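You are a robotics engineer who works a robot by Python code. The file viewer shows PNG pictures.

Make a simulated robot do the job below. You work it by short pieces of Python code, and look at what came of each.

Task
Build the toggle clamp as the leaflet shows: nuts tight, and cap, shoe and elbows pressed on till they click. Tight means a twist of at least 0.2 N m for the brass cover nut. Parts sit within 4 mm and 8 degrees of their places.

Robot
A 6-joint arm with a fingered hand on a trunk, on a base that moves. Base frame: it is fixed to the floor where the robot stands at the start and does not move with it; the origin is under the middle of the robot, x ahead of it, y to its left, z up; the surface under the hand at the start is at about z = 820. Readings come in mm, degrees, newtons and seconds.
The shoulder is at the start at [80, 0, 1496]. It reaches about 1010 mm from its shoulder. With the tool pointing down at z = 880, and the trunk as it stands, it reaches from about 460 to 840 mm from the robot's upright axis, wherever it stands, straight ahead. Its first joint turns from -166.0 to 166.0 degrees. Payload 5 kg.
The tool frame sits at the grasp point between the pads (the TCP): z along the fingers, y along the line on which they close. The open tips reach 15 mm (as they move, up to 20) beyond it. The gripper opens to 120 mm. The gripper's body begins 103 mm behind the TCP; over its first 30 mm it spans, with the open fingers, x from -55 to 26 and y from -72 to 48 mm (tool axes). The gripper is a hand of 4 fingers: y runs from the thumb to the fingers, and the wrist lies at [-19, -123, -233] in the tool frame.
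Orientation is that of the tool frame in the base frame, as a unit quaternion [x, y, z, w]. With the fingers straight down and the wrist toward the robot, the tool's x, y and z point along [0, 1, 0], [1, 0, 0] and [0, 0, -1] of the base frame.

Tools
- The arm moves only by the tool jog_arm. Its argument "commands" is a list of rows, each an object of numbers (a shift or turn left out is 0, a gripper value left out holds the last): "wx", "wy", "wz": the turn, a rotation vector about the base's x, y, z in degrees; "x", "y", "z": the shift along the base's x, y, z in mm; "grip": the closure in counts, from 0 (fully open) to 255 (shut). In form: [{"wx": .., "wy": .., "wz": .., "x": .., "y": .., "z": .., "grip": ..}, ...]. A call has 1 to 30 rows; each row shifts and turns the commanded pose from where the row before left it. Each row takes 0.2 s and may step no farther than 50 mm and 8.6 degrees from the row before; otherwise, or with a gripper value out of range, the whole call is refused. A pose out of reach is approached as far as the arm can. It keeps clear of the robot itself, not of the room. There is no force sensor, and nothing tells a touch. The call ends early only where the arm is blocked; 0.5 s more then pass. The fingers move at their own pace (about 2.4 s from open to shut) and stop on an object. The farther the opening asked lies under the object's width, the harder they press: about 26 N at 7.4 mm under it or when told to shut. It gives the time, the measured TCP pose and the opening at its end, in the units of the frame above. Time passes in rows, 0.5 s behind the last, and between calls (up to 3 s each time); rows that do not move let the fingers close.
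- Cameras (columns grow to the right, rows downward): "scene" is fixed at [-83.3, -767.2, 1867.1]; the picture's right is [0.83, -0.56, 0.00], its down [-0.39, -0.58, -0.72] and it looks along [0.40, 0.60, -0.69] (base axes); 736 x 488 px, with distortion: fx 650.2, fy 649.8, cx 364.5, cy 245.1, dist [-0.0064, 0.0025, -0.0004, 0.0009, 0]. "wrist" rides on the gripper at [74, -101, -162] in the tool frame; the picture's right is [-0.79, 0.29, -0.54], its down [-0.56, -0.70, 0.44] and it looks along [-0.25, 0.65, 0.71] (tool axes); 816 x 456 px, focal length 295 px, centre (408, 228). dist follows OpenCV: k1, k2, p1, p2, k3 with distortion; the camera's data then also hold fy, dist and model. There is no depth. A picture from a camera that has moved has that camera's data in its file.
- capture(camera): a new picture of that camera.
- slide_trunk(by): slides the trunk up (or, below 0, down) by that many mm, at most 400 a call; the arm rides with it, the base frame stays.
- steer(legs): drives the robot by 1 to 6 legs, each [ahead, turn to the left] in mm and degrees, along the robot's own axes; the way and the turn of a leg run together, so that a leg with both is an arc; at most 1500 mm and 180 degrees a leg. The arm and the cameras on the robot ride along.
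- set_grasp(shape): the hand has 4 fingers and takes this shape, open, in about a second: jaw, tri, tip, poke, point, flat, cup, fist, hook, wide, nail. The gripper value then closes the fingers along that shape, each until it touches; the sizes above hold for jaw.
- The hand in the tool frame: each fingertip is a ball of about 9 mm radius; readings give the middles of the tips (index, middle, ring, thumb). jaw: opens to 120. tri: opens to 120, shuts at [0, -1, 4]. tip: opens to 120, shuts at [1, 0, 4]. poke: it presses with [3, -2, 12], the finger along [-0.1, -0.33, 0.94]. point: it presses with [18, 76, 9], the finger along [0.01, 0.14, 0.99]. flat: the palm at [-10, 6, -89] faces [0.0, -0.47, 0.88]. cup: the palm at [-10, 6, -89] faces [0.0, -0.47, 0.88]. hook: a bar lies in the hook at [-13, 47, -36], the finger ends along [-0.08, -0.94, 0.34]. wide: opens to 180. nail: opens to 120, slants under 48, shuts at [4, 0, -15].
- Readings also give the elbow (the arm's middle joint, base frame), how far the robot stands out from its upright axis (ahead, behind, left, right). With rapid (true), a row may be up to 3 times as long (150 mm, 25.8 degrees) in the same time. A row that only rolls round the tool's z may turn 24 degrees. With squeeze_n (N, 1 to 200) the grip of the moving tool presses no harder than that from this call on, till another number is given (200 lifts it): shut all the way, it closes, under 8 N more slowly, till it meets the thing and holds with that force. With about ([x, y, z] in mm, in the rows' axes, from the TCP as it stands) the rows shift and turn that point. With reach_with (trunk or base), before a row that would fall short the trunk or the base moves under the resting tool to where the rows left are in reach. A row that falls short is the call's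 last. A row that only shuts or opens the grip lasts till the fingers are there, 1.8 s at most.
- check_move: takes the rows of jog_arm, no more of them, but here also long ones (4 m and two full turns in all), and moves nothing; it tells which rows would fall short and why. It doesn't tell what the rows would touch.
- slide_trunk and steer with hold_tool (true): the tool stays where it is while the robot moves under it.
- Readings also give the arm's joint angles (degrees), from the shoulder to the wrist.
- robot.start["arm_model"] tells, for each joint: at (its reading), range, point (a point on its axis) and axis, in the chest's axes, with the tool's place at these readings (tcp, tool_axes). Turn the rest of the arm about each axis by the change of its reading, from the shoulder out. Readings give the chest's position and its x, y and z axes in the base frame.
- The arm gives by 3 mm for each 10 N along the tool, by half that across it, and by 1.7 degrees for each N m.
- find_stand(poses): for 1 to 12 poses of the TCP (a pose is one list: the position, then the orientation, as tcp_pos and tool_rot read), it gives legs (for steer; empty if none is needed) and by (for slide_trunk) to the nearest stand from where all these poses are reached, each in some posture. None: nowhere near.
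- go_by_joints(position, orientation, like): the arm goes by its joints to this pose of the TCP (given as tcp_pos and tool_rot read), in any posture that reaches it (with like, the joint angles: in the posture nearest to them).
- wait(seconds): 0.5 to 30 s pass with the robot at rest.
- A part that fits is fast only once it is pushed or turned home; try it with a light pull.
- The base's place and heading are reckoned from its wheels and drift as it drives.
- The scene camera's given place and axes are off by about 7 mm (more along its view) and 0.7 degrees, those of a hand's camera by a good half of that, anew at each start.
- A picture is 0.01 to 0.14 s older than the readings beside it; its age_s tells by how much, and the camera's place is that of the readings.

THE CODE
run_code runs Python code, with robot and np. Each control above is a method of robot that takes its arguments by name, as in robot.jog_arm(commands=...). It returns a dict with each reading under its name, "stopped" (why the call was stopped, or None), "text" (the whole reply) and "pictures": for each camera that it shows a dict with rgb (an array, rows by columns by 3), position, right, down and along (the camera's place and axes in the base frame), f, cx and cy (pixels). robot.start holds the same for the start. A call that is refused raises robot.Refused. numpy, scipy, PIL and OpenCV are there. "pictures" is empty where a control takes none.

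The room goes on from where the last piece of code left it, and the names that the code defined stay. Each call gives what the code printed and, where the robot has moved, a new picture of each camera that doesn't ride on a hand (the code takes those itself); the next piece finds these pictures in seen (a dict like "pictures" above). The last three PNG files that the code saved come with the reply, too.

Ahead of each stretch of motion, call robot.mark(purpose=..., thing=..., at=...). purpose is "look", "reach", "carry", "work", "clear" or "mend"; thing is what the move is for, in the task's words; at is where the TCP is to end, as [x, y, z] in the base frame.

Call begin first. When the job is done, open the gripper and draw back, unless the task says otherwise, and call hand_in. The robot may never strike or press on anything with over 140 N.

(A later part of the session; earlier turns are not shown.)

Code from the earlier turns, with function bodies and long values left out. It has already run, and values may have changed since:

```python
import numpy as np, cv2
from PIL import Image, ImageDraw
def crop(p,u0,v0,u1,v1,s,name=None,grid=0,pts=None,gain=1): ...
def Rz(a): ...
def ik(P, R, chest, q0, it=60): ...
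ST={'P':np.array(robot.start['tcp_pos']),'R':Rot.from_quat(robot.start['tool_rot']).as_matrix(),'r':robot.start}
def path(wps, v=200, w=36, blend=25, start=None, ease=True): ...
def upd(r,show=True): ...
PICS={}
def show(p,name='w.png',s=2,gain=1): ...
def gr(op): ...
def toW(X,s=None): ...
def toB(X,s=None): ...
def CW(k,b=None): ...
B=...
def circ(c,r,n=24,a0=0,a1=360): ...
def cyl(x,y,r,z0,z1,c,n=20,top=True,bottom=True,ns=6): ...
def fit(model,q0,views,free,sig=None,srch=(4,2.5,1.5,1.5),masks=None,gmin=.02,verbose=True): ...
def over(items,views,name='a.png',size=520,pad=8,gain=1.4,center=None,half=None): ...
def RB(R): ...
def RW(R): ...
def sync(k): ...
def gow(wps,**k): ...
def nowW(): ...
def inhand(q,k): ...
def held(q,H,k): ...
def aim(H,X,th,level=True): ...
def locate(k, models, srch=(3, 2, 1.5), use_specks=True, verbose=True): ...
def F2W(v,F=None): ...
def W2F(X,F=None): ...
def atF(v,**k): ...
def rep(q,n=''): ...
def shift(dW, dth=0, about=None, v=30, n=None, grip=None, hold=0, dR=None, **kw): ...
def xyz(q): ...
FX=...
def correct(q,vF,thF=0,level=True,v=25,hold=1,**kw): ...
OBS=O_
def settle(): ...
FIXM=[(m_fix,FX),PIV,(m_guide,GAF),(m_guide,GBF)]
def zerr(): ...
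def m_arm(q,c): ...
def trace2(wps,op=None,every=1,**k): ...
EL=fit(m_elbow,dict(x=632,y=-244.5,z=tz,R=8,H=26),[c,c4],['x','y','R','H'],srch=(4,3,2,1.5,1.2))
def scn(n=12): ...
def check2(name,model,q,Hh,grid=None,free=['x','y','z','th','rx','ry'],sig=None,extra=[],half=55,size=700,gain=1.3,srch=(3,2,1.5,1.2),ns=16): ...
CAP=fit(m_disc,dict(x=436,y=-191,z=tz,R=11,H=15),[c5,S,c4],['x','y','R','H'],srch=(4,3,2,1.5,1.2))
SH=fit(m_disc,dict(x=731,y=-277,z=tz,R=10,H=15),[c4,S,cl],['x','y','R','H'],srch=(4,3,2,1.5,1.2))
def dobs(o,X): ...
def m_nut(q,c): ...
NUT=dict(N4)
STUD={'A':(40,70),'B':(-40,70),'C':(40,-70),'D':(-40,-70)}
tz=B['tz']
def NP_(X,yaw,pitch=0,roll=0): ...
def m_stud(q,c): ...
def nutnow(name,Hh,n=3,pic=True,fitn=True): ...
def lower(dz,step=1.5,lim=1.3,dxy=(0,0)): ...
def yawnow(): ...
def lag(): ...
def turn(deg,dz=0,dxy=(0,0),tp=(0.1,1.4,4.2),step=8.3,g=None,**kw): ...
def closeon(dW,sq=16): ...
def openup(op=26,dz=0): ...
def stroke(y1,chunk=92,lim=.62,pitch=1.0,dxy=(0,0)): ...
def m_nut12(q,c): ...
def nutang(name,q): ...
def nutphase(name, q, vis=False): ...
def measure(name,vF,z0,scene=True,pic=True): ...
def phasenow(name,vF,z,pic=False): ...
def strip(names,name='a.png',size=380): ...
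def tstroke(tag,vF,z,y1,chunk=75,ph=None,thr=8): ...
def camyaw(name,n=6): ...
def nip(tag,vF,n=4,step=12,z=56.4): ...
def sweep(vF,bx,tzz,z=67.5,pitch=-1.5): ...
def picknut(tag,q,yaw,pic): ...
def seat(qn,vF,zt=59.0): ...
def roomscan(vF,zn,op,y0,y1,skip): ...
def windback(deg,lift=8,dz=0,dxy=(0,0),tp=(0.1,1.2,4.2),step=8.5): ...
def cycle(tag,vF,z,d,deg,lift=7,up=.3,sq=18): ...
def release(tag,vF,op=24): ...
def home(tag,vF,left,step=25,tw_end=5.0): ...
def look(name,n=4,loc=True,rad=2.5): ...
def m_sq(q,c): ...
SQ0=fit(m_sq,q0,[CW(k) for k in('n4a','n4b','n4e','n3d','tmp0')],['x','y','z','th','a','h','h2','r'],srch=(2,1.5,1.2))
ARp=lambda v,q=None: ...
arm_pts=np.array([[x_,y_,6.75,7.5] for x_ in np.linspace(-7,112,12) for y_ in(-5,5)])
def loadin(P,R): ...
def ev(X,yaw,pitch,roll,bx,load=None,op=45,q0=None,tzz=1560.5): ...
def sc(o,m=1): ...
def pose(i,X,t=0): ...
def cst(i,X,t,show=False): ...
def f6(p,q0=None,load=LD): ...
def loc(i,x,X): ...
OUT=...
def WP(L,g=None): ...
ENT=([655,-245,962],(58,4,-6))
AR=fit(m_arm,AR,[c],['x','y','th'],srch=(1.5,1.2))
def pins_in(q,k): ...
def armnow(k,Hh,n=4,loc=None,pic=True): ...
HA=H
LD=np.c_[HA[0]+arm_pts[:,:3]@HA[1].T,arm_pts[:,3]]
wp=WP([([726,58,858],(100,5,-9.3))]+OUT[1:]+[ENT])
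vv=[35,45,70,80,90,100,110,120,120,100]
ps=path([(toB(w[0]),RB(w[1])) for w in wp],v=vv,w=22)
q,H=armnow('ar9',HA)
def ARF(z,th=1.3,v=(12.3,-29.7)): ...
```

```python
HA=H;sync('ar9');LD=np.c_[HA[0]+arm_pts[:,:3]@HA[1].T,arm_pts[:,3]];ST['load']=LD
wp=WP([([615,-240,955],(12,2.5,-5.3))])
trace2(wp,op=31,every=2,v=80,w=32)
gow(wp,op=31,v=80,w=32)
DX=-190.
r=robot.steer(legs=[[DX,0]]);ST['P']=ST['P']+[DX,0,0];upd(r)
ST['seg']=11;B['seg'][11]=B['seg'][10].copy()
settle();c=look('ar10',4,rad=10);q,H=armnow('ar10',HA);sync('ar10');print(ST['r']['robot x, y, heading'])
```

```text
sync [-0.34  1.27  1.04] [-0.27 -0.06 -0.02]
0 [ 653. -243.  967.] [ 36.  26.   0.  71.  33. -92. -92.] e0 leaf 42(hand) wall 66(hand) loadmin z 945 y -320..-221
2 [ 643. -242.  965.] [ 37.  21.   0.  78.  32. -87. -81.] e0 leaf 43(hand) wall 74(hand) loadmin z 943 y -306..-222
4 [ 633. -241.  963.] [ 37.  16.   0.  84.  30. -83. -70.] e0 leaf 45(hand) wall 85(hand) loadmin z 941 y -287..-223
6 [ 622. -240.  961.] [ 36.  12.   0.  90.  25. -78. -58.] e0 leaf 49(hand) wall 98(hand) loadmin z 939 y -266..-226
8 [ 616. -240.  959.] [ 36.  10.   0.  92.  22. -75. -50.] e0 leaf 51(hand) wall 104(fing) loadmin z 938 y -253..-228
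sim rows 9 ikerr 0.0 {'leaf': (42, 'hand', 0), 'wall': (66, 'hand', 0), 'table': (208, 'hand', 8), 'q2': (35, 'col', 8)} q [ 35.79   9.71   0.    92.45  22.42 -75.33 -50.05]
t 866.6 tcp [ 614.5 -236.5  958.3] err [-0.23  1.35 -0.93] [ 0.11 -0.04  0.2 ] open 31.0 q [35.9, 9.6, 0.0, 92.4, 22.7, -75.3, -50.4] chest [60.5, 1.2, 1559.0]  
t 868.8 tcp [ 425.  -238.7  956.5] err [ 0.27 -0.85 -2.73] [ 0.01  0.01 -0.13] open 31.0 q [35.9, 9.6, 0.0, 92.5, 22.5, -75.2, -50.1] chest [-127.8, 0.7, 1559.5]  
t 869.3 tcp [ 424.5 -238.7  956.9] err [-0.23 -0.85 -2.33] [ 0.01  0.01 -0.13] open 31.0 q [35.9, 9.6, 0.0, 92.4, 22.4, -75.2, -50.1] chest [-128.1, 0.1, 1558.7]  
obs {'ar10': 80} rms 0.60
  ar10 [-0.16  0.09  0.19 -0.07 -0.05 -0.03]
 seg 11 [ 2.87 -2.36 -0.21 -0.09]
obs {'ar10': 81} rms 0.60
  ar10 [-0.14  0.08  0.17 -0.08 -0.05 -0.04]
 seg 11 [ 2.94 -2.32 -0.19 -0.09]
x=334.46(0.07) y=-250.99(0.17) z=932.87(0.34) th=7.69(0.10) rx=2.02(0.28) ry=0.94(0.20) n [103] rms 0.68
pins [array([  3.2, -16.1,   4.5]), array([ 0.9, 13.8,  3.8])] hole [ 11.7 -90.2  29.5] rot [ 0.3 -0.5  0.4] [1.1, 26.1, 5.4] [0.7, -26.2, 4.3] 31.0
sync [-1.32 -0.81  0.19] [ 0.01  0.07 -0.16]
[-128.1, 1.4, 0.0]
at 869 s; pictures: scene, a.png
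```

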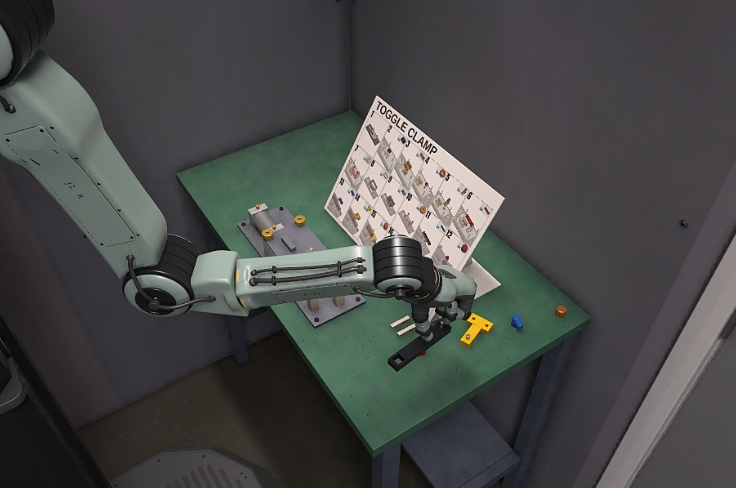

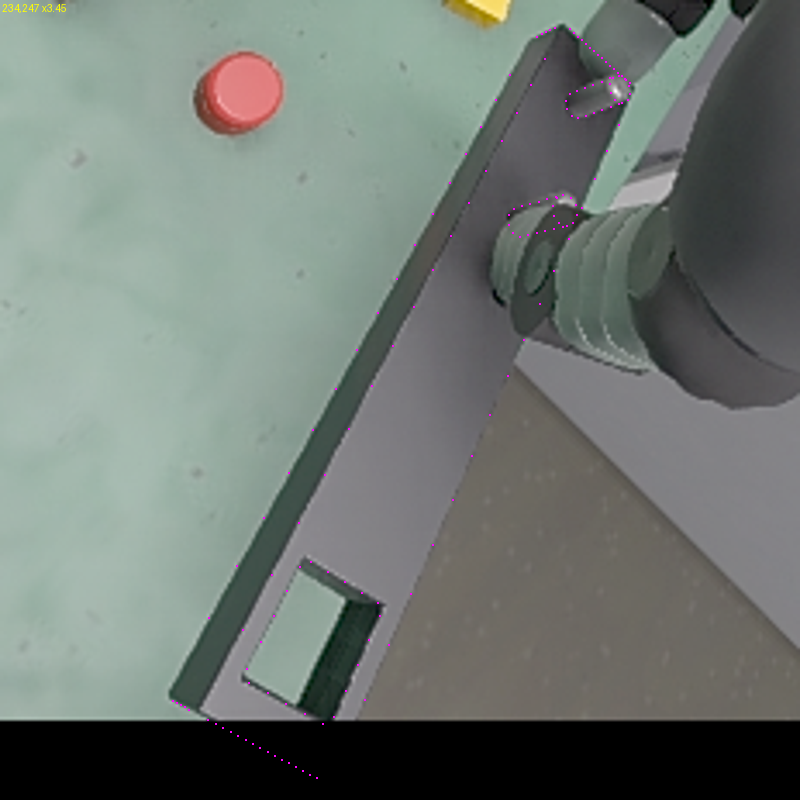

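```python
HA=H;LD=np.c_[HA[0]+arm_pts[:,:3]@HA[1].T,arm_pts[:,3]];ST['load']=LD
X_,th=ARF(84);Pf,Rf=aim(HA,X_,th)
w1=(Pf+[32,-150,22],Rz(58)@Rf);w2=(Pf+[8,-40,16],Rz(18)@Rf);w3=(Pf+[0,-3,6],Rz(1.5)@Rf)
wp=[w1,w2,w3,(Pf,Rf)];vv=[130,130,90,35]
trace2(wp,op=31,every=2,v=vv,w=32)
ps=path([(toB(w[0]),RB(w[1])) for w in wp],v=vv,w=32)
print([round(min(dobs(o,W2F(toW(p)+RW(r)@l[:3]))-l[3] for l in LD for o in OBS.values())) for p,r,g in ps])
gow(wp,op=31,v=vv,w=32);settle()
NUTM=[(m_nut,dict(NUT,**atF([v[0],v[1],56.4]))) for v in STUD.values()]
ST['A']=None
qa=check2('ar11',m_arm,AR,HA,half=110,size=750,extra=[(m_sq,SQ0)],sig=dict(x=2,y=2,z=1.5,th=2,rx=2,ry=2));show(PICS['ar11'],'b.png',1.6,1.2)
```

```text
0 [ 425. -236.  959.] [ 35.   8.   0.  94.  21. -75. -47.] e0 leaf 110(fing) wall 294(fing) loadmin z 938 y -246..-224
2 [ 417. -205.  958.] [ 29.   3.   0. 101.  11. -71. -30.] e0 leaf 103(fing) wall 299(fing) loadmin z 937 y -208..-186
4 [ 409. -171.  957.] [ 21.  -1.   0. 105.  -1. -69.  -9.] e0 leaf 102(fing) wall 307(fing) loadmin z 936 y -178..-132
6 [ 401. -137.  956.] [ 12.  -3.   0. 107. -15. -71.  13.] e0 leaf 107(fing) wall 317(fing) loadmin z 935 y -149..-79
8 [ 393. -103.  954.] [  3.  -3.   0. 107. -25. -78.  33.] e0 leaf 115(load) wall 329(fing) loadmin z 933 y -117..-29
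10 [386. -69. 952.] [ -5.  -1.   0. 104. -32. -87.  51.] e0 leaf 123(load) wall 343(hand) loadmin z 931 y -86..18
12 [378. -35. 950.] [-11.   2.   0. 101. -36. -97.  66.] e0 leaf 131(load) wall 348(cam) loadmin z 929 y -53..61
14 [372.  -5. 944.] [ -15.    5.    0.   96.  -37. -106.   81.] e0 leaf 137(load) wall 326(cam) loadmin z 923 y -23..96
16 [368.  13. 936.] [ -18.    8.    0.   91.  -35. -110.   91.] e0 leaf 139(load) wall 312(cam) loadmin z 915 y -5..114
17 [368.  15. 934.] [ -18.    8.    0.   91.  -35. -110.   92.] e0 leaf 138(load) wall 311(cam) loadmin z 913 y -4..115
[219, 203, 180, 156, 133, 109, 89, 65, 44, 30, 26, 26, 31, 31, 17, 11, 7, 5]
sim rows 18 ikerr 0.0 {'leaf': (101, 'fing', 3), 'wall': (294, 'fing', 0), 'table': (183, 'hand', 17), 'q2': (22, 'col', 8)} q [ -17.61    7.76    0.     90.55  -35.06 -110.15   91.54]
t 873.4 tcp [365.8  17.  933.8] err [ 0.51  0.15 -0.42] [-0.24  0.36 -0.22] open 31.1 q [-17.5, 8.0, 0.0, 90.0, -35.2, -110.0, 91.6] chest [-128.3, 0.3, 1558.7]  
t 873.9 tcp [365.9  16.8 933.9] err [ 0.61 -0.05 -0.32] [-0.21  0.13  0.  ] open 31.1 q [-17.5, 8.0, 0.0, 90.0, -35.2, -110.0, 91.5] chest [-128.3, 0.3, 1558.7]  
locate ar11 [-0.52  0.1   1.5  -0.04  0.03 -0.11] n 195 53 rms 0.58
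held F [ 11.94 -28.73  83.7 ] th -88.7 rx -0.2 ry -0.1
x=368.65(0.09) y=106.91(0.04) z=907.65(0.14) th=-89.78(0.05) rx=-3.42(0.23) ry=1.09(0.10) n [108, 159] rms 0.69
seen F [ 12.42 -28.81  85.55] th -89.1 rx -3.4 ry 1.1
at 874 s; pictures: scene, a.png, b.png
```

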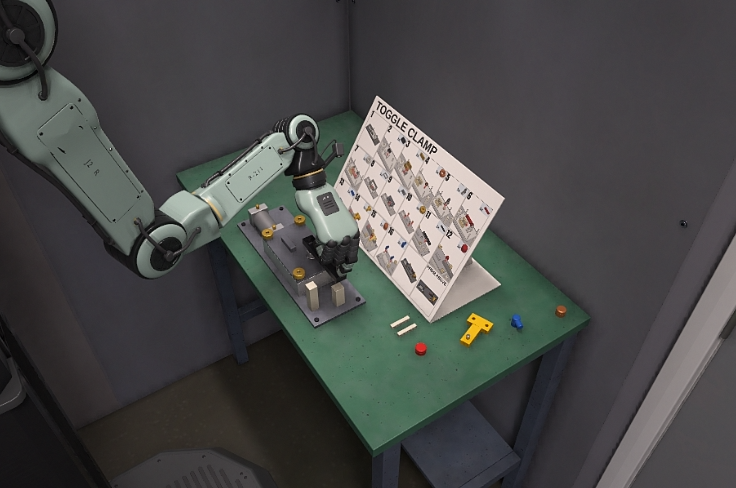

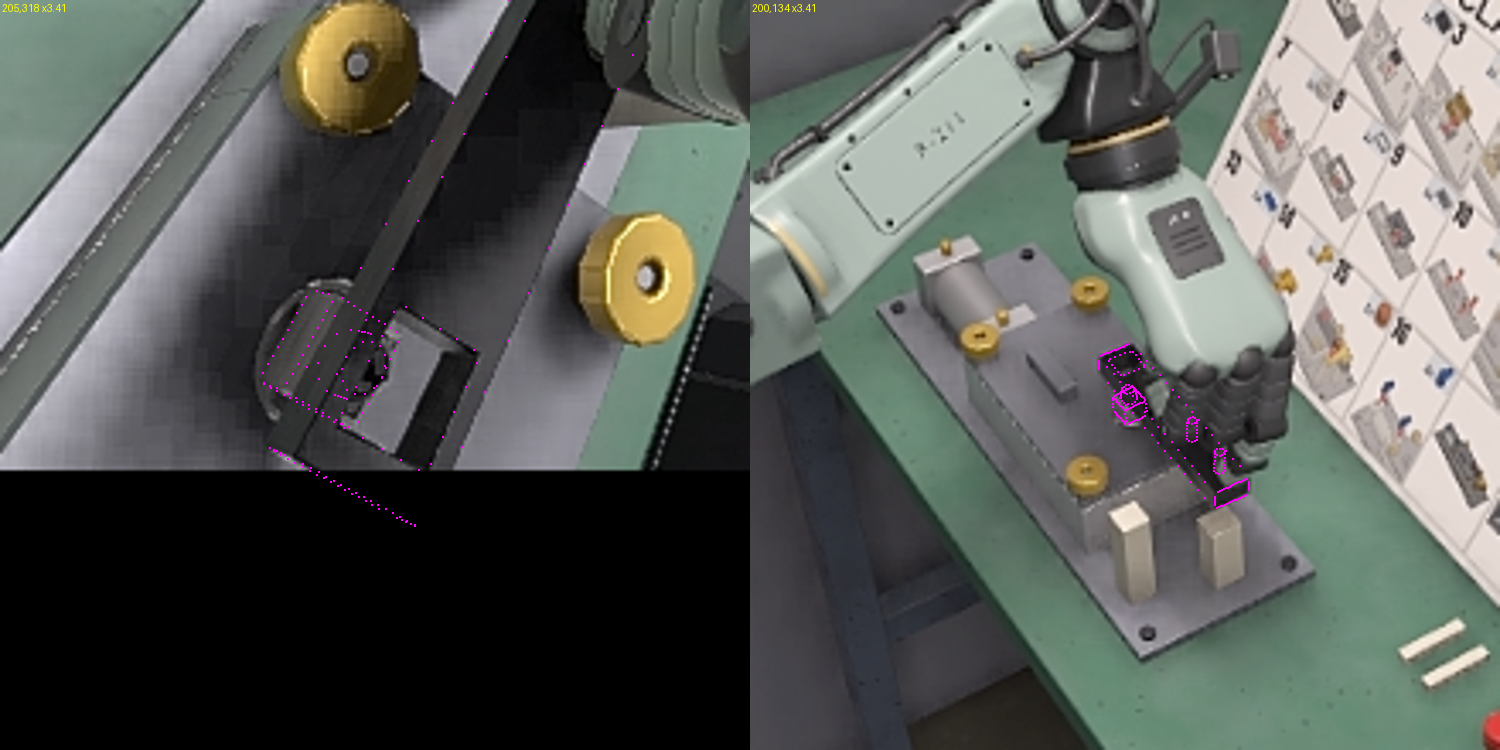

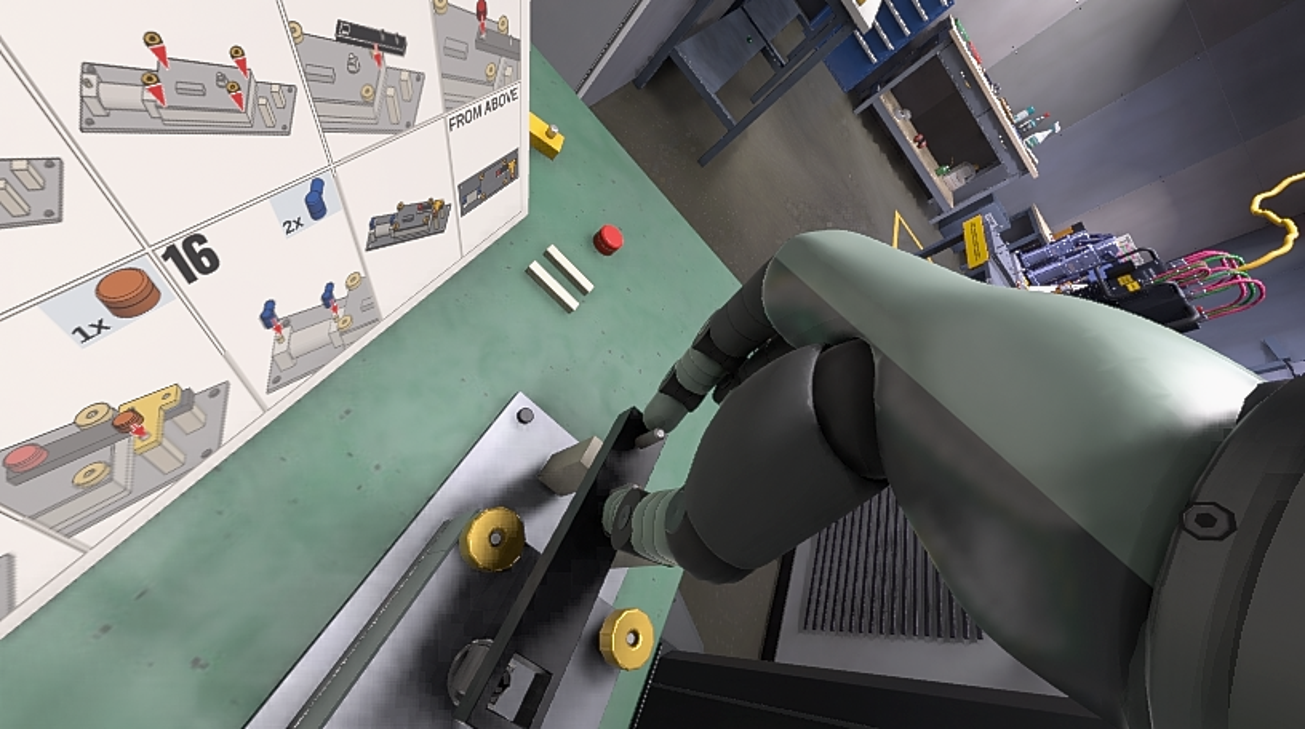

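```python
c=locate('ar11',FIXM+NUTM+[(m_sq,SQ0)],use_specks=False)
q0=held(AR,HA,'ar11');rep(q0,'held')
q1=fit(m_arm,q0,[c],['x','y','z','th','rx','ry'],sig=dict(rx=3,ry=2,z=2),srch=(2,1.5,1.2));rep(q1,'wrist');print(pins_in(q1,'ar11'),pins_in(qa,'ar11'))
S=scn(16)
q2=fit(m_arm,q0,[c,S],['x','y','z','th','rx','ry'],sig=dict(rx=3,ry=2,z=2),srch=(2,1.5,1.2));rep(q2,'both')
over([(m_arm,q1),(m_sq,SQ0)]+NUTM[2:],[c],size=900,gain=2,center=F2W([12,-75,85]),half=110)
over([(m_arm,q1),(m_sq,SQ0)]+NUTM[2:],[S],size=900,gain=2,center=F2W([12,-85,85]),half=36,name='b.png')
```

```text
locate ar11 [-1.09 -1.67  0.25 -0.25  0.19 -0.07] n 328 0 rms 0.64
held F [ 13.29 -28.44  85.06] th -88.9 rx -0.4 ry -0.1
x=369.85(0.20) y=107.58(0.08) z=908.86(0.37) th=-89.83(0.09) rx=-3.85(0.25) ry=0.84(0.20) n [104] rms 0.60
wrist F [ 13.61 -28.13  86.76] th -89.2 rx -3.9 ry 0.8
[array([  4.5, -15.9,   3.9]), array([ 2.2, 14. ,  3.7])] [array([  3.3, -15.2,   5.5]), array([ 1.1, 14.7,  5.5])]
x=369.05(0.10) y=106.96(0.05) z=907.30(0.15) th=-89.67(0.05) rx=-3.59(0.25) ry=0.71(0.11) n [107, 163] rms 0.77
both F [ 12.82 -28.75  85.2 ] th -89.0 rx -3.6 ry 0.7
at 874 s; pictures: a.png, b.png
```

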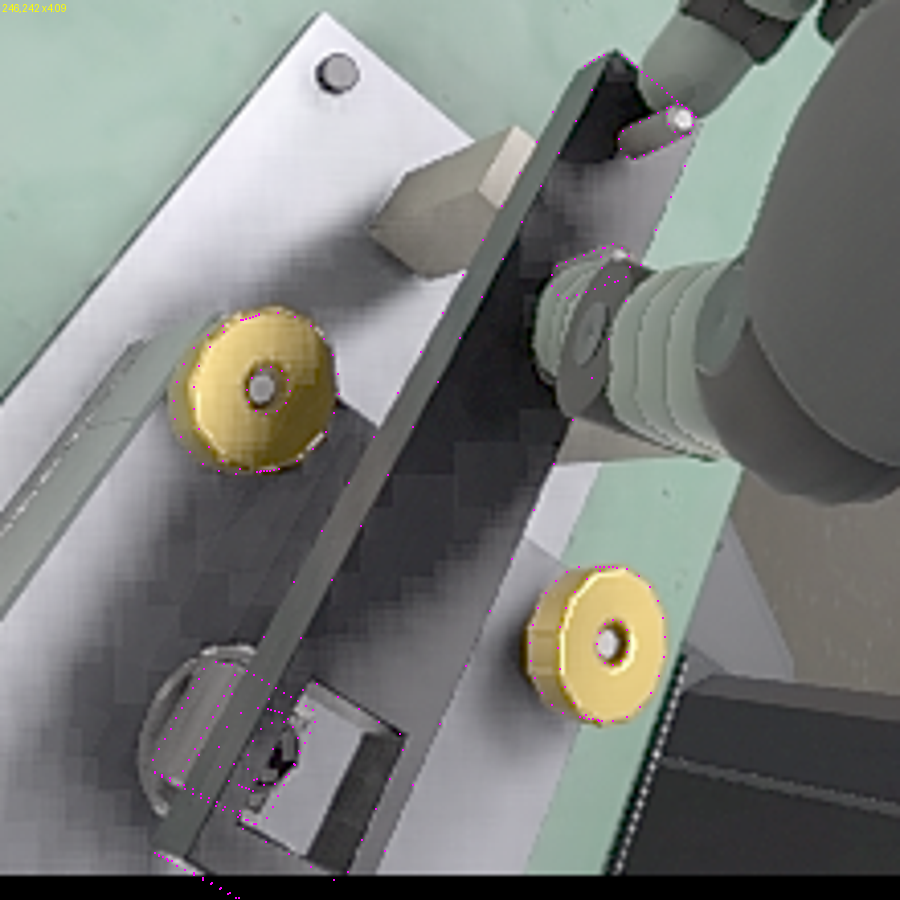

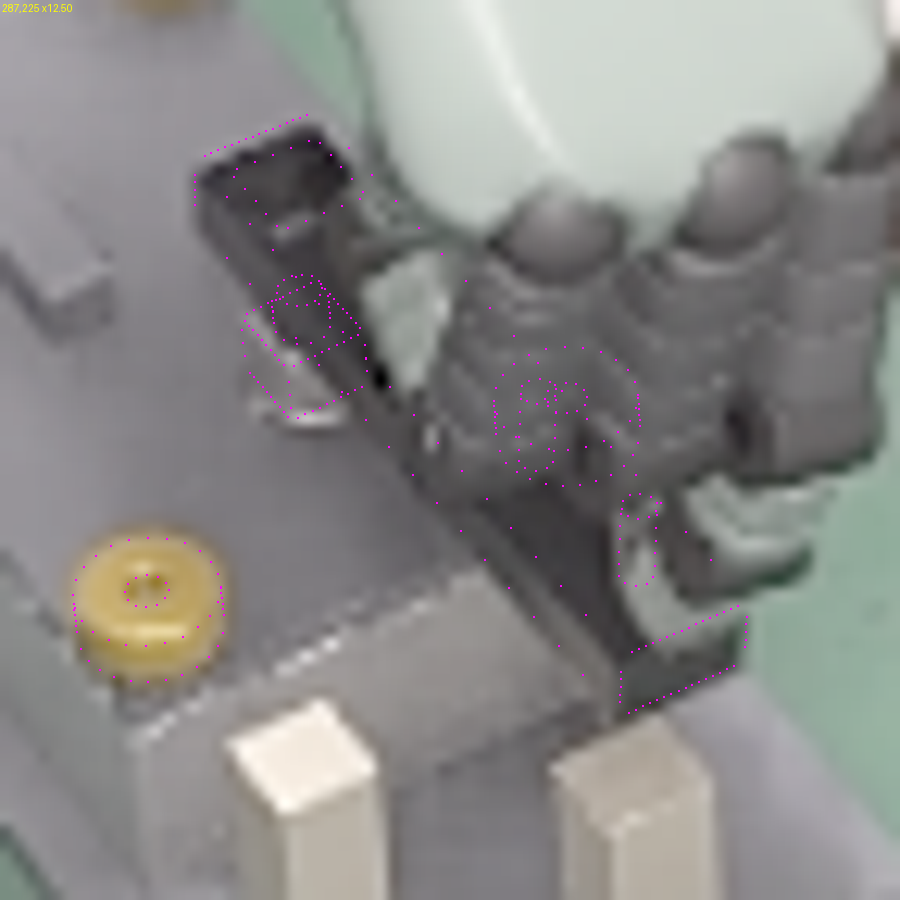

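```python
M=Image.new('RGB',(1600,1000))
for i,k in enumerate(('ar10','ar11')):
    M.paste(crop(PICS[k],280,356,380,456,5,gain=2,grid=10),(i*500,0));M.paste(crop(PICS[k],350,245,450,345,5,gain=2,grid=10),(i*500,500))
M.crop((0,0,1000,1000)).save('a.png')
```

```text
at 874 s; pictures: a.png
```

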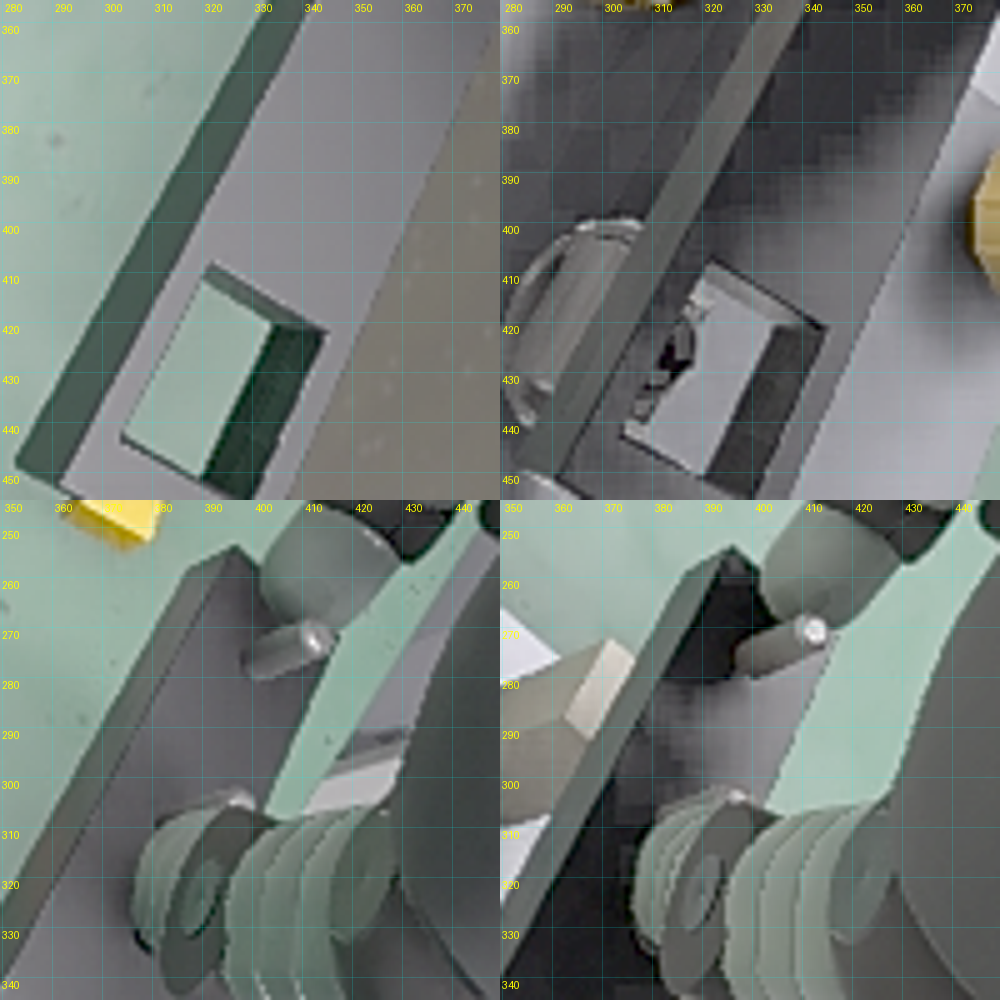

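```python
FIXM=FIXM+NUTM
HA=inhand(q2,'ar11')
correct(q2,[12.3,-29.7,73.2],-88.6,v=25);settle()
def armchk(k,Hh):
    q=check2(k,m_arm,AR,Hh,half=70,size=700,gain=1.9,extra=[],sig=dict(x=1.5,y=1.5,z=1,th=1.5,rx=2,ry=1.5),srch=(2.5,1.5,1.2));print(pins_in(q,k));return q,inhand(q,k)
qa,HA=armchk('ar12',HA)
```

```text
t 875.0 tcp [363.9  16.6 922.3] err [ 0.19  0.38 -0.93] [-0.16  0.14  0.16] open 31.1 q [-18.5, 5.7, 0.0, 90.7, -36.0, -106.1, 94.7] chest [-128.2, 0.3, 1558.7]  
t 875.5 tcp [364.   16.7 922.3] err [ 0.29  0.48 -0.93] [-0.16  0.14  0.16] open 31.1 q [-18.5, 5.7, 0.0, 90.7, -36.0, -106.1, 94.7] chest [-128.2, 0.3, 1558.7]  
locate ar12 [-1.32 -0.94  0.18 -0.24  0.19 -0.1 ] n 280 46 rms 0.68
held F [ 12.36 -29.97  71.76] th -88.4 rx 0.0 ry -0.0
x=368.74(0.09) y=105.89(0.04) z=895.10(0.16) th=-89.18(0.05) rx=-0.47(0.24) ry=0.34(0.11) n [105, 148] rms 0.72
seen F [ 12.52 -29.83  73.  ] th -88.5 rx -0.5 ry 0.3
[array([  4.1, -15.4,   4.5]), array([ 1.9, 14.6,  4.5])]
at 876 s; pictures: scene, a.png
```

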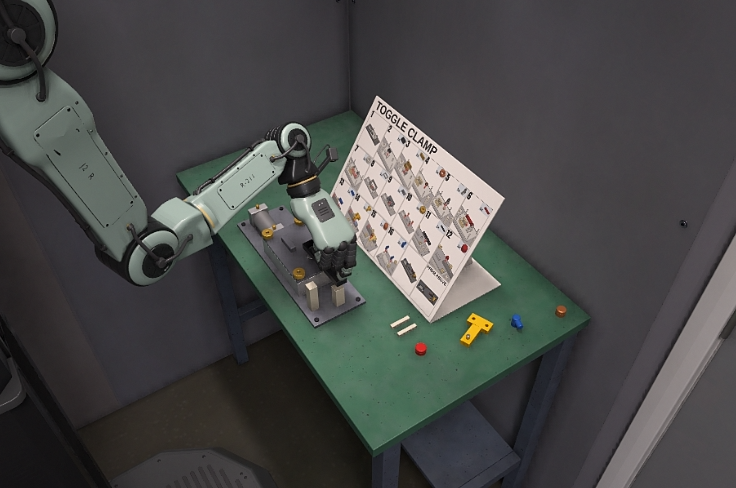

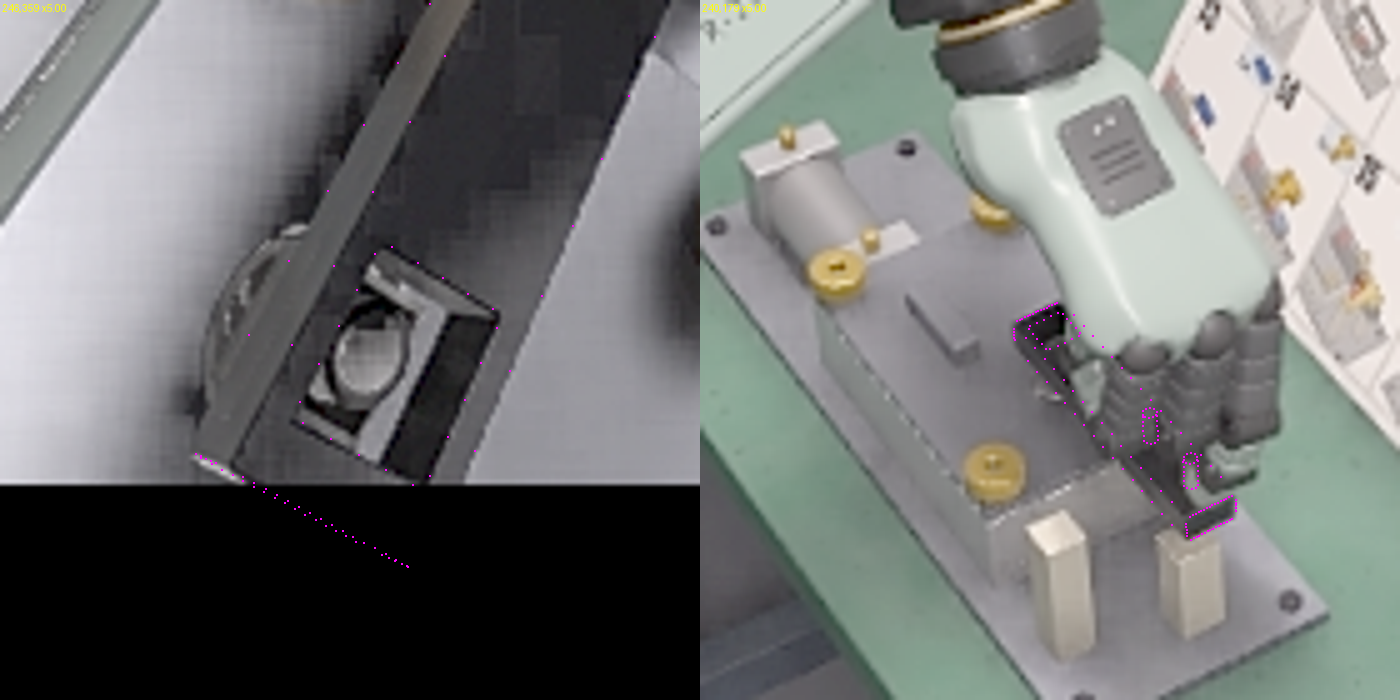

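```python
shift([-.15,.1,-6.5],v=15);
qa,HA2=armchk('ar13',HA)
```

```text
t 876.6 tcp [364.7  17.  914.8] err [ 1.14  0.68 -1.93] [-0.16  0.14  0.16] open 31.1 q [-18.6, 5.7, 0.0, 89.5, -35.8, -105.3, 95.5] chest [-128.3, 0.4, 1558.7]  
locate ar13 [-0.34 -0.62  0.01 -0.09  0.29 -0.14] n 273 48 rms 0.66
held F [ 12.24 -29.36  65.9 ] th -88.5 rx -0.5 ry 0.2
x=368.49(0.09) y=106.41(0.04) z=888.61(0.15) th=-89.21(0.05) rx=-0.96(0.23) ry=0.54(0.10) n [106, 152] rms 0.72
seen F [ 12.27 -29.31  66.51] th -88.5 rx -1.0 ry 0.5
[array([  4.3, -15.3,   4.3]), array([ 2. , 14.7,  4.4])]
at 877 s; pictures: scene, a.png
```

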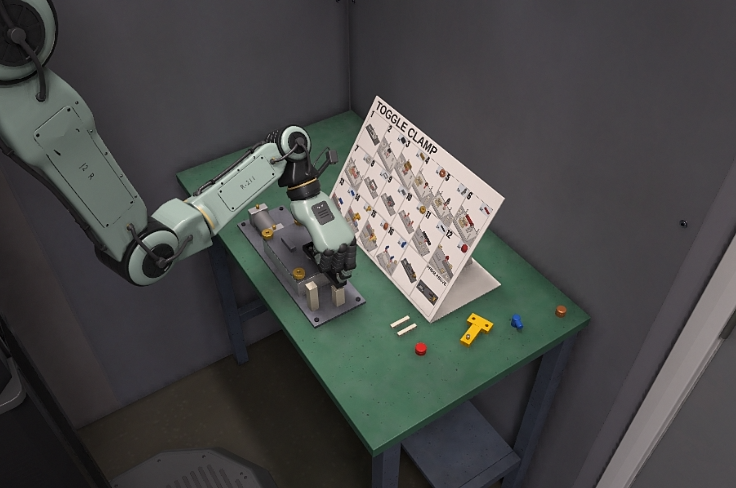

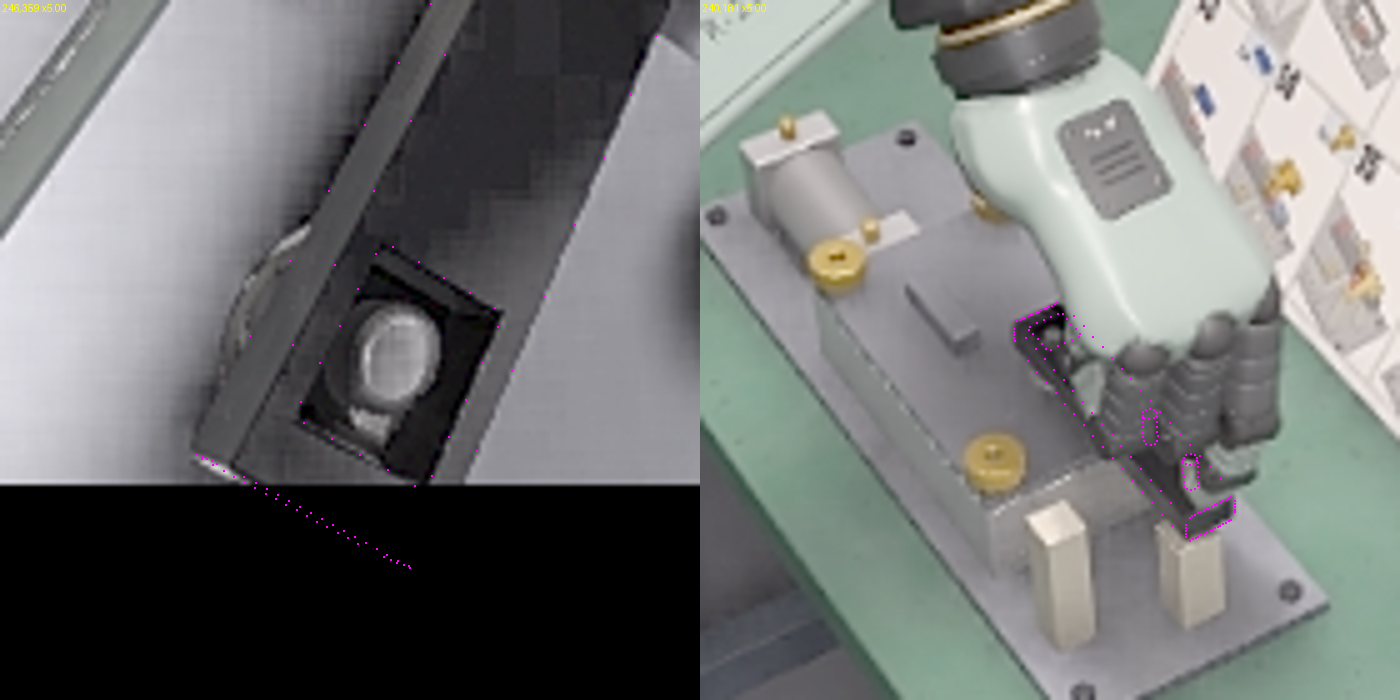

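```python
z0=zerr();shift([0,-.3,-9.8],dth=-1.5,about=F2W([12.3,-29.7,66]),v=18,hold=1);print(zerr()-z0)
qa,HA2=armchk('ar14',HA2)
```

```text
t 877.4 tcp [361.3  16.5 908.1] err [0.15 0.39 1.17] [-0.09 -0.19 -0.07] open 31.1 q [-18.6, 5.8, 0.0, 88.0, -35.4, -104.8, 97.8] chest [-128.6, 0.5, 1558.7]  
3.1000000000000227
locate ar14 [-1.46 -1.04  0.65 -0.19  0.22 -0.12] n 262 47 rms 0.65
held F [ 12.49 -29.68  57.88] th -90.1 rx -0.7 ry 0.5
x=368.74(0.09) y=106.05(0.05) z=879.71(0.16) th=-90.89(0.05) rx=-0.77(0.24) ry=0.36(0.11) n [100, 151] rms 0.73
seen F [ 12.52 -29.67  57.61] th -90.2 rx -0.8 ry 0.4
[array([  4.2, -15.4,   4.4]), array([ 1.9, 14.6,  4.4])]
at 877 s; pictures: scene, a.png
```

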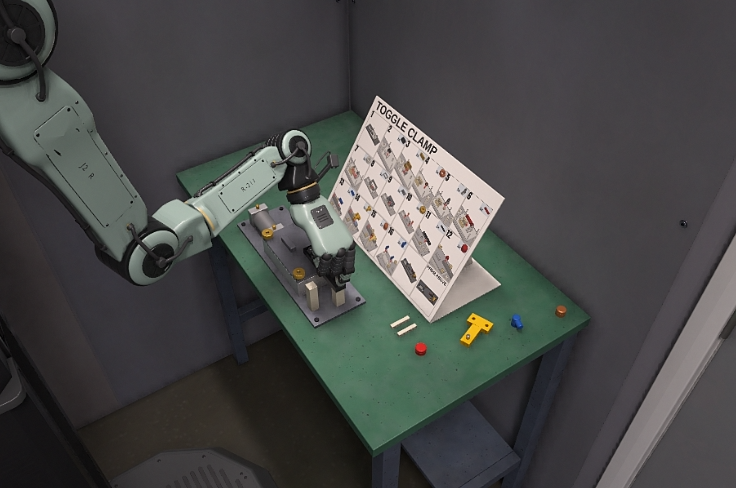

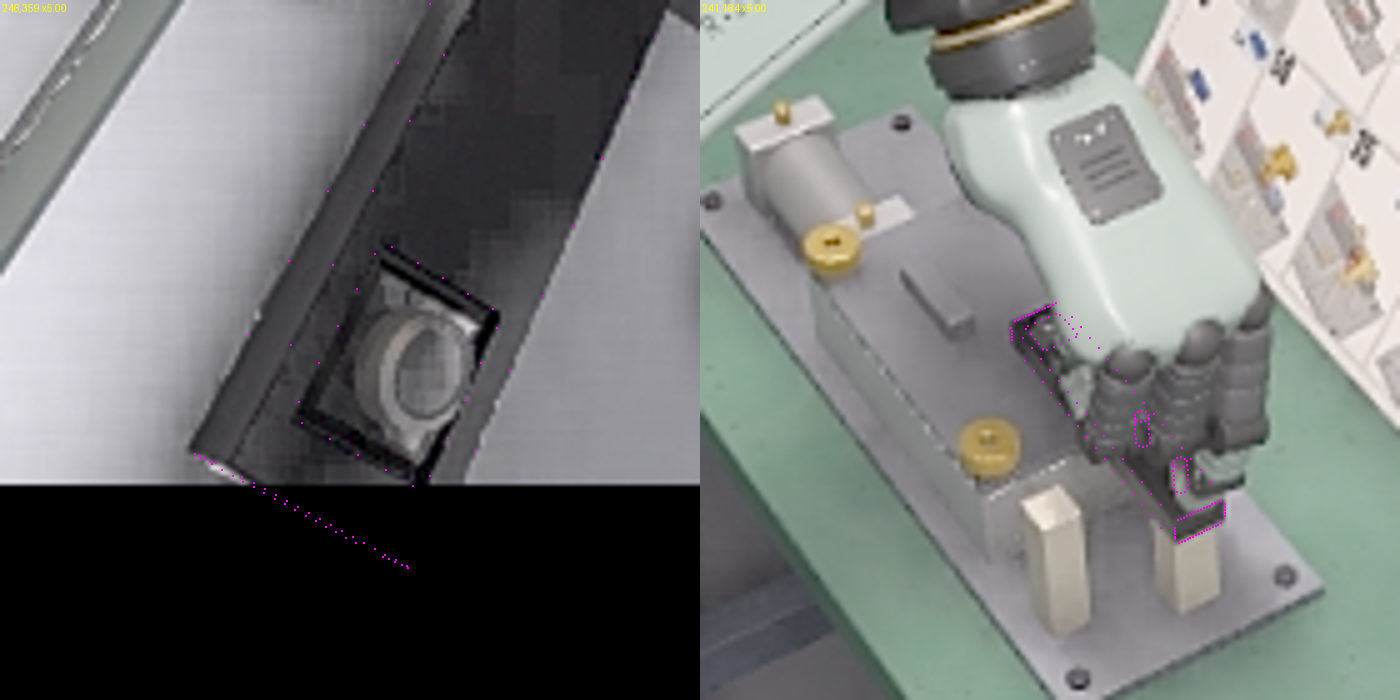

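```python
ARS=dict(qa)
print(CAP,SH,EL)
vs=[CW(k) for k in('n2a','ar10','n1a','ar11','r1a')]
def m_cap(q,c): return np.r_[cyl(0,0,q['R'],0,q['H']-q['ch'],c,n=24,top=False,ns=8),circ((0,0,q['H']),q['R']-q['ch'],24)]
CP_=fit(m_cap,dict(CAP,R=11,H=14,ch=.6),vs[:4],['x','y','R','H'],srch=(3,2,1.5,1.2))
over([(m_cap,CP_)],vs[:4]+[scn(12)],size=480,pad=7)
```

```text
{'th': 0, 'rx': 0, 'ry': 0, 'x': 436.2768828917149, 'y': -191.34455216019677, 'z': np.float64(822.0358046808478), 'R': 10.854234889943962, 'H': 13.47471734684259} {'th': 0, 'rx': 0, 'ry': 0, 'x': 730.763257521839, 'y': -276.76725852875626, 'z': np.float64(822.0358046808478), 'R': 9.40833496321853, 'H': 15.868547360786257} {'th': 0, 'rx': 0, 'ry': 0, 'x': 634.3364762021527, 'y': -244.40021537993044, 'z': np.float64(822.0358046808478), 'R': 7.087506112015006, 'H': 23.11104723011812}
x=436.45(0.06) y=-191.29(0.04) R=10.76(0.03) H=15.05(0.12) n [46, 50, 46, 49] rms 0.81
at 877 s; pictures: a.png
```

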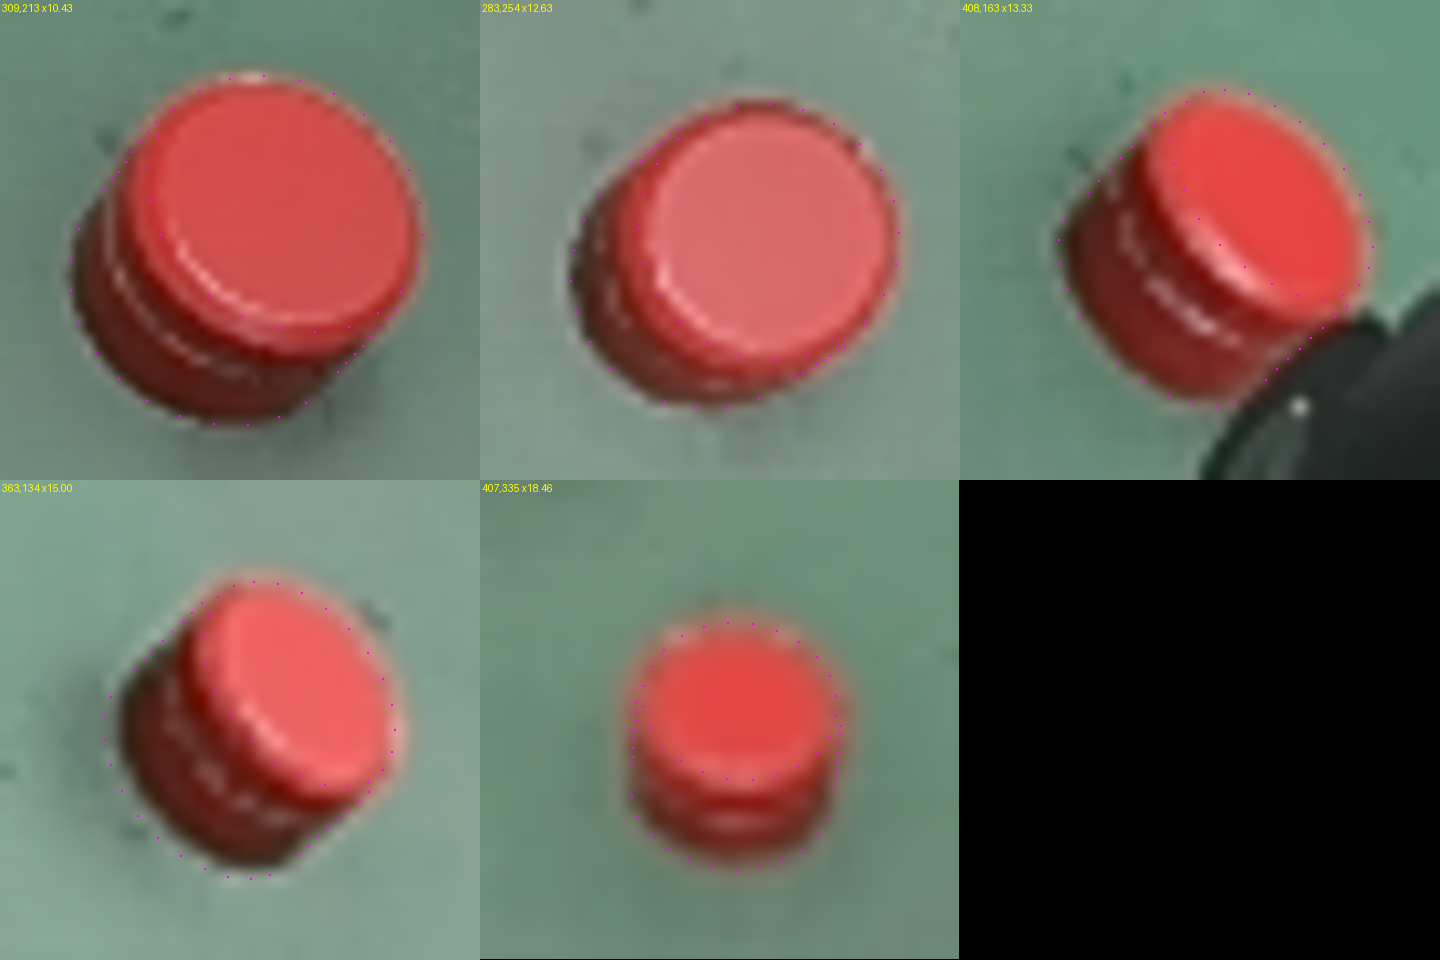

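```python
ST['load']=None
robot.mark(purpose='clear',thing='black arm',at=(ST['P']+[0,0,30]).round(0).tolist())
r=robot.jog_arm(commands=[dict(z=1.2,grip=gr(44))]);ST['P']=ST['P']+[0,0,1.2];upd(r)
qa2=check2('ar15',m_arm,AR,HA2,half=70,size=700,gain=1.9,sig=dict(x=1.5,y=1.5,z=1,th=1.5,rx=2,ry=1.5),srch=(2.5,1.5,1.2))
```

```text
t 878.2 tcp [361.1  16.7 907.9] err [-0.05  0.59 -0.23] [ 0.03 -0.07  0.04] open 34.9 q [-18.5, 5.7, 0.0, 88.2, -35.2, -104.8, 97.7] chest [-128.6, 0.3, 1558.7]  
locate ar15 [-1.51 -1.4  -0.8  -0.13  0.19 -0.05] n 254 48 rms 0.64
held F [ 12.07 -29.5   57.71] th -90.1 rx -0.7 ry 0.6
x=368.66(0.09) y=105.47(0.04) z=878.39(0.15) th=-90.98(0.05) rx=-0.60(0.23) ry=-0.32(0.11) n [120, 157] rms 0.81
seen F [ 12.45 -30.25  56.29] th -90.3 rx -0.6 ry -0.3
at 878 s; pictures: scene, a.png
```

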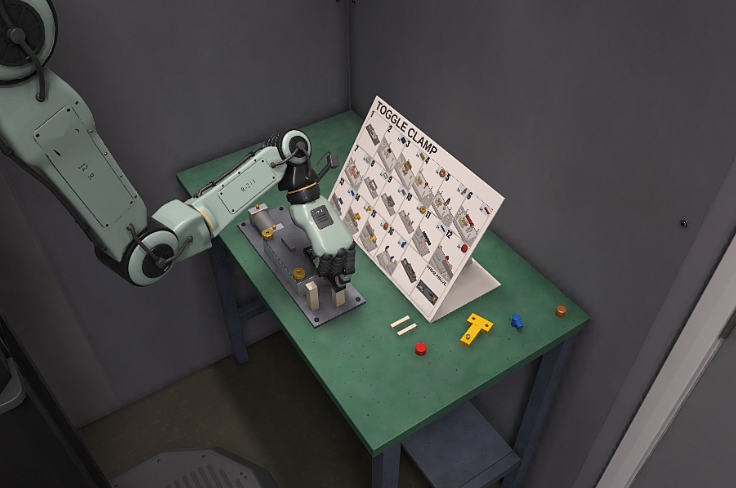

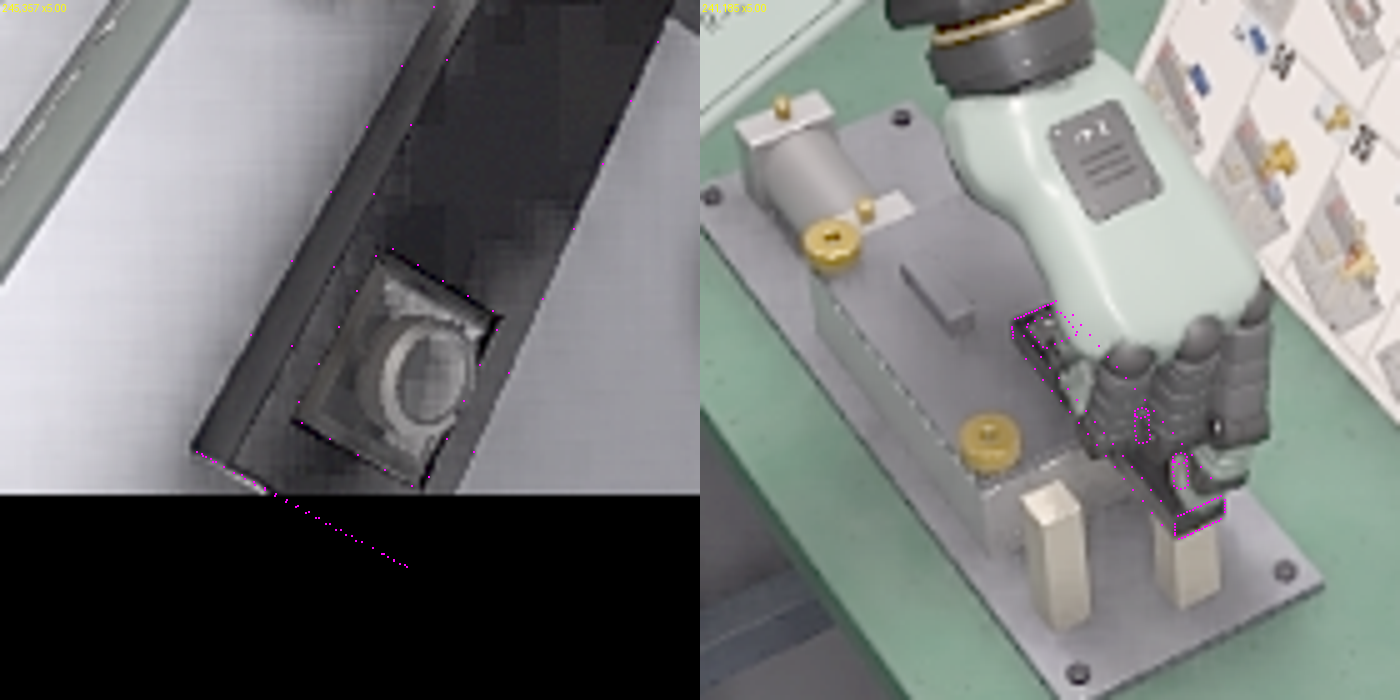

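```python
print(ST['r']['fingertips'])
sync('ar15');pw,rw=nowW()
OBS['arm']=('b',0.3,24.3,-149.5,-16,71.2);OBS['apin1']=('c',12.2,-105,2.9,86.3);OBS['apin2']=('c',12.1,-135,2.9,86.3)
XCAP=xyz(CP_)
w1=(pw+[0,0,12],rw,gr(46));w2=(pw+[3,-12,32],rw,gr(60))
w3=NP_(XCAP+[-12,50,85],-62,-1.5)+(gr(100),);w4=NP_(XCAP+[0,6,62],-52,-1.5)+(gr(115),)
vv=[45,80,170,130]
trace2([w1,w2,w3,w4],op=100,every=2,v=vv,w=36)
robot.mark(purpose='reach',thing='red cap',at=toB(NP_(XCAP+[0,0,10],-50)[0]).round(0).tolist())
gow([w1,w2,w3,w4],op=100,v=vv,w=36)
r=robot.set_grasp(shape='tri');upd(r);ST['shape']='tri'
c=look('cp1',5);q=fit(m_cap,CP_,[c],['x','y'],srch=(3,2,1.5));show(PICS['cp1'],'b.png',1.5,1.2)
S=scn(16);q2=fit(m_arm,qa2,[S],['x','y','th'],srch=(2,1.5));rep(q2);over([(m_arm,q2)],[S],size=800,gain=1.6)
```

```text
[[1.3, 27.7, 4.9], [-10.6, -3.2, -69.1], [-33.1, -5.6, -78.3], [0.9, -27.4, 4.6]]
sync [ 0.64  1.45 -0.87] [ 0.01  0.13 -0.05]
0 [365.  15. 910.] [ -19.    6.    0.   88.  -35. -106.   97.] e0 leaf 137(fing) wall 322(cam) 
2 [366.  10. 927.] [ -18.    6.    0.   92.  -36. -108.   95.] e0 leaf 145(fing) wall 321(cam) 
4 [380. -28. 933.] [ -13.    4.    0.   94.  -37. -102.   86.] e0 leaf 131(fing) wall 320(cam) 
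6 [402. -84. 922.] [ -4.   2.   0.  94. -36. -88.  74.] e0 leaf 98(fing) wall 324(cam) 
8 [ 423. -139.  910.] [  5.   2.   0.  93. -33. -74.  60.] e0 leaf 77(fing) wall 308(fing) 
10 [ 434. -179.  891.] [ 13.   2.   0.  89. -27. -63.  47.] e0 leaf 82(fing) wall 289(fing) 
11 [ 436. -184.  888.] [ 14.   3.   0.  88. -26. -61.  45.] e0 leaf 85(fing) wall 286(fing) 
sim rows 12 ikerr 0.0 {'leaf': (77, 'fing', 8), 'wall': (286, 'fing', 11), 'table': (140, 'hand', 11), 'q2': (27, 'col', 9)} q [ 13.65   2.68   0.    87.78 -26.2  -61.22  45.14]
t 881.1 tcp [ 433.  -182.9  887.7] err [-0.07 -0.96 -0.59] [ 0.1  -0.17  0.23] open 108.8 q [14.1, 2.7, 0.0, 87.7, -25.7, -60.6, 44.6] chest [-128.5, 0.2, 1558.7]  
t 882.1 tcp [ 432.8 -182.8  887.5] err [-0.27 -0.86 -0.79] [ 0.03 -0.32  0.09] open 110.3 q [14.0, 2.6, 0.0, 87.7, -25.9, -60.6, 44.9] chest [-128.5, 0.2, 1558.7]  
obs {'cp1': 45} rms 0.60
  cp1 [-0.57  0.1   0.35 -0.05 -0.05  0.07]
 seg 11 [ 2.95 -2.32 -0.21 -0.09]
x=436.41(0.06) y=-191.49(0.09) n [52] rms 0.85
x=369.13(0.26) y=105.80(0.15) th=-91.32(0.18) n [131] rms 0.87
 F [ 12.91 -29.92  56.29] th -90.6 rx -0.6 ry -0.3
at 883 s; pictures: scene, b.png, a.png
```

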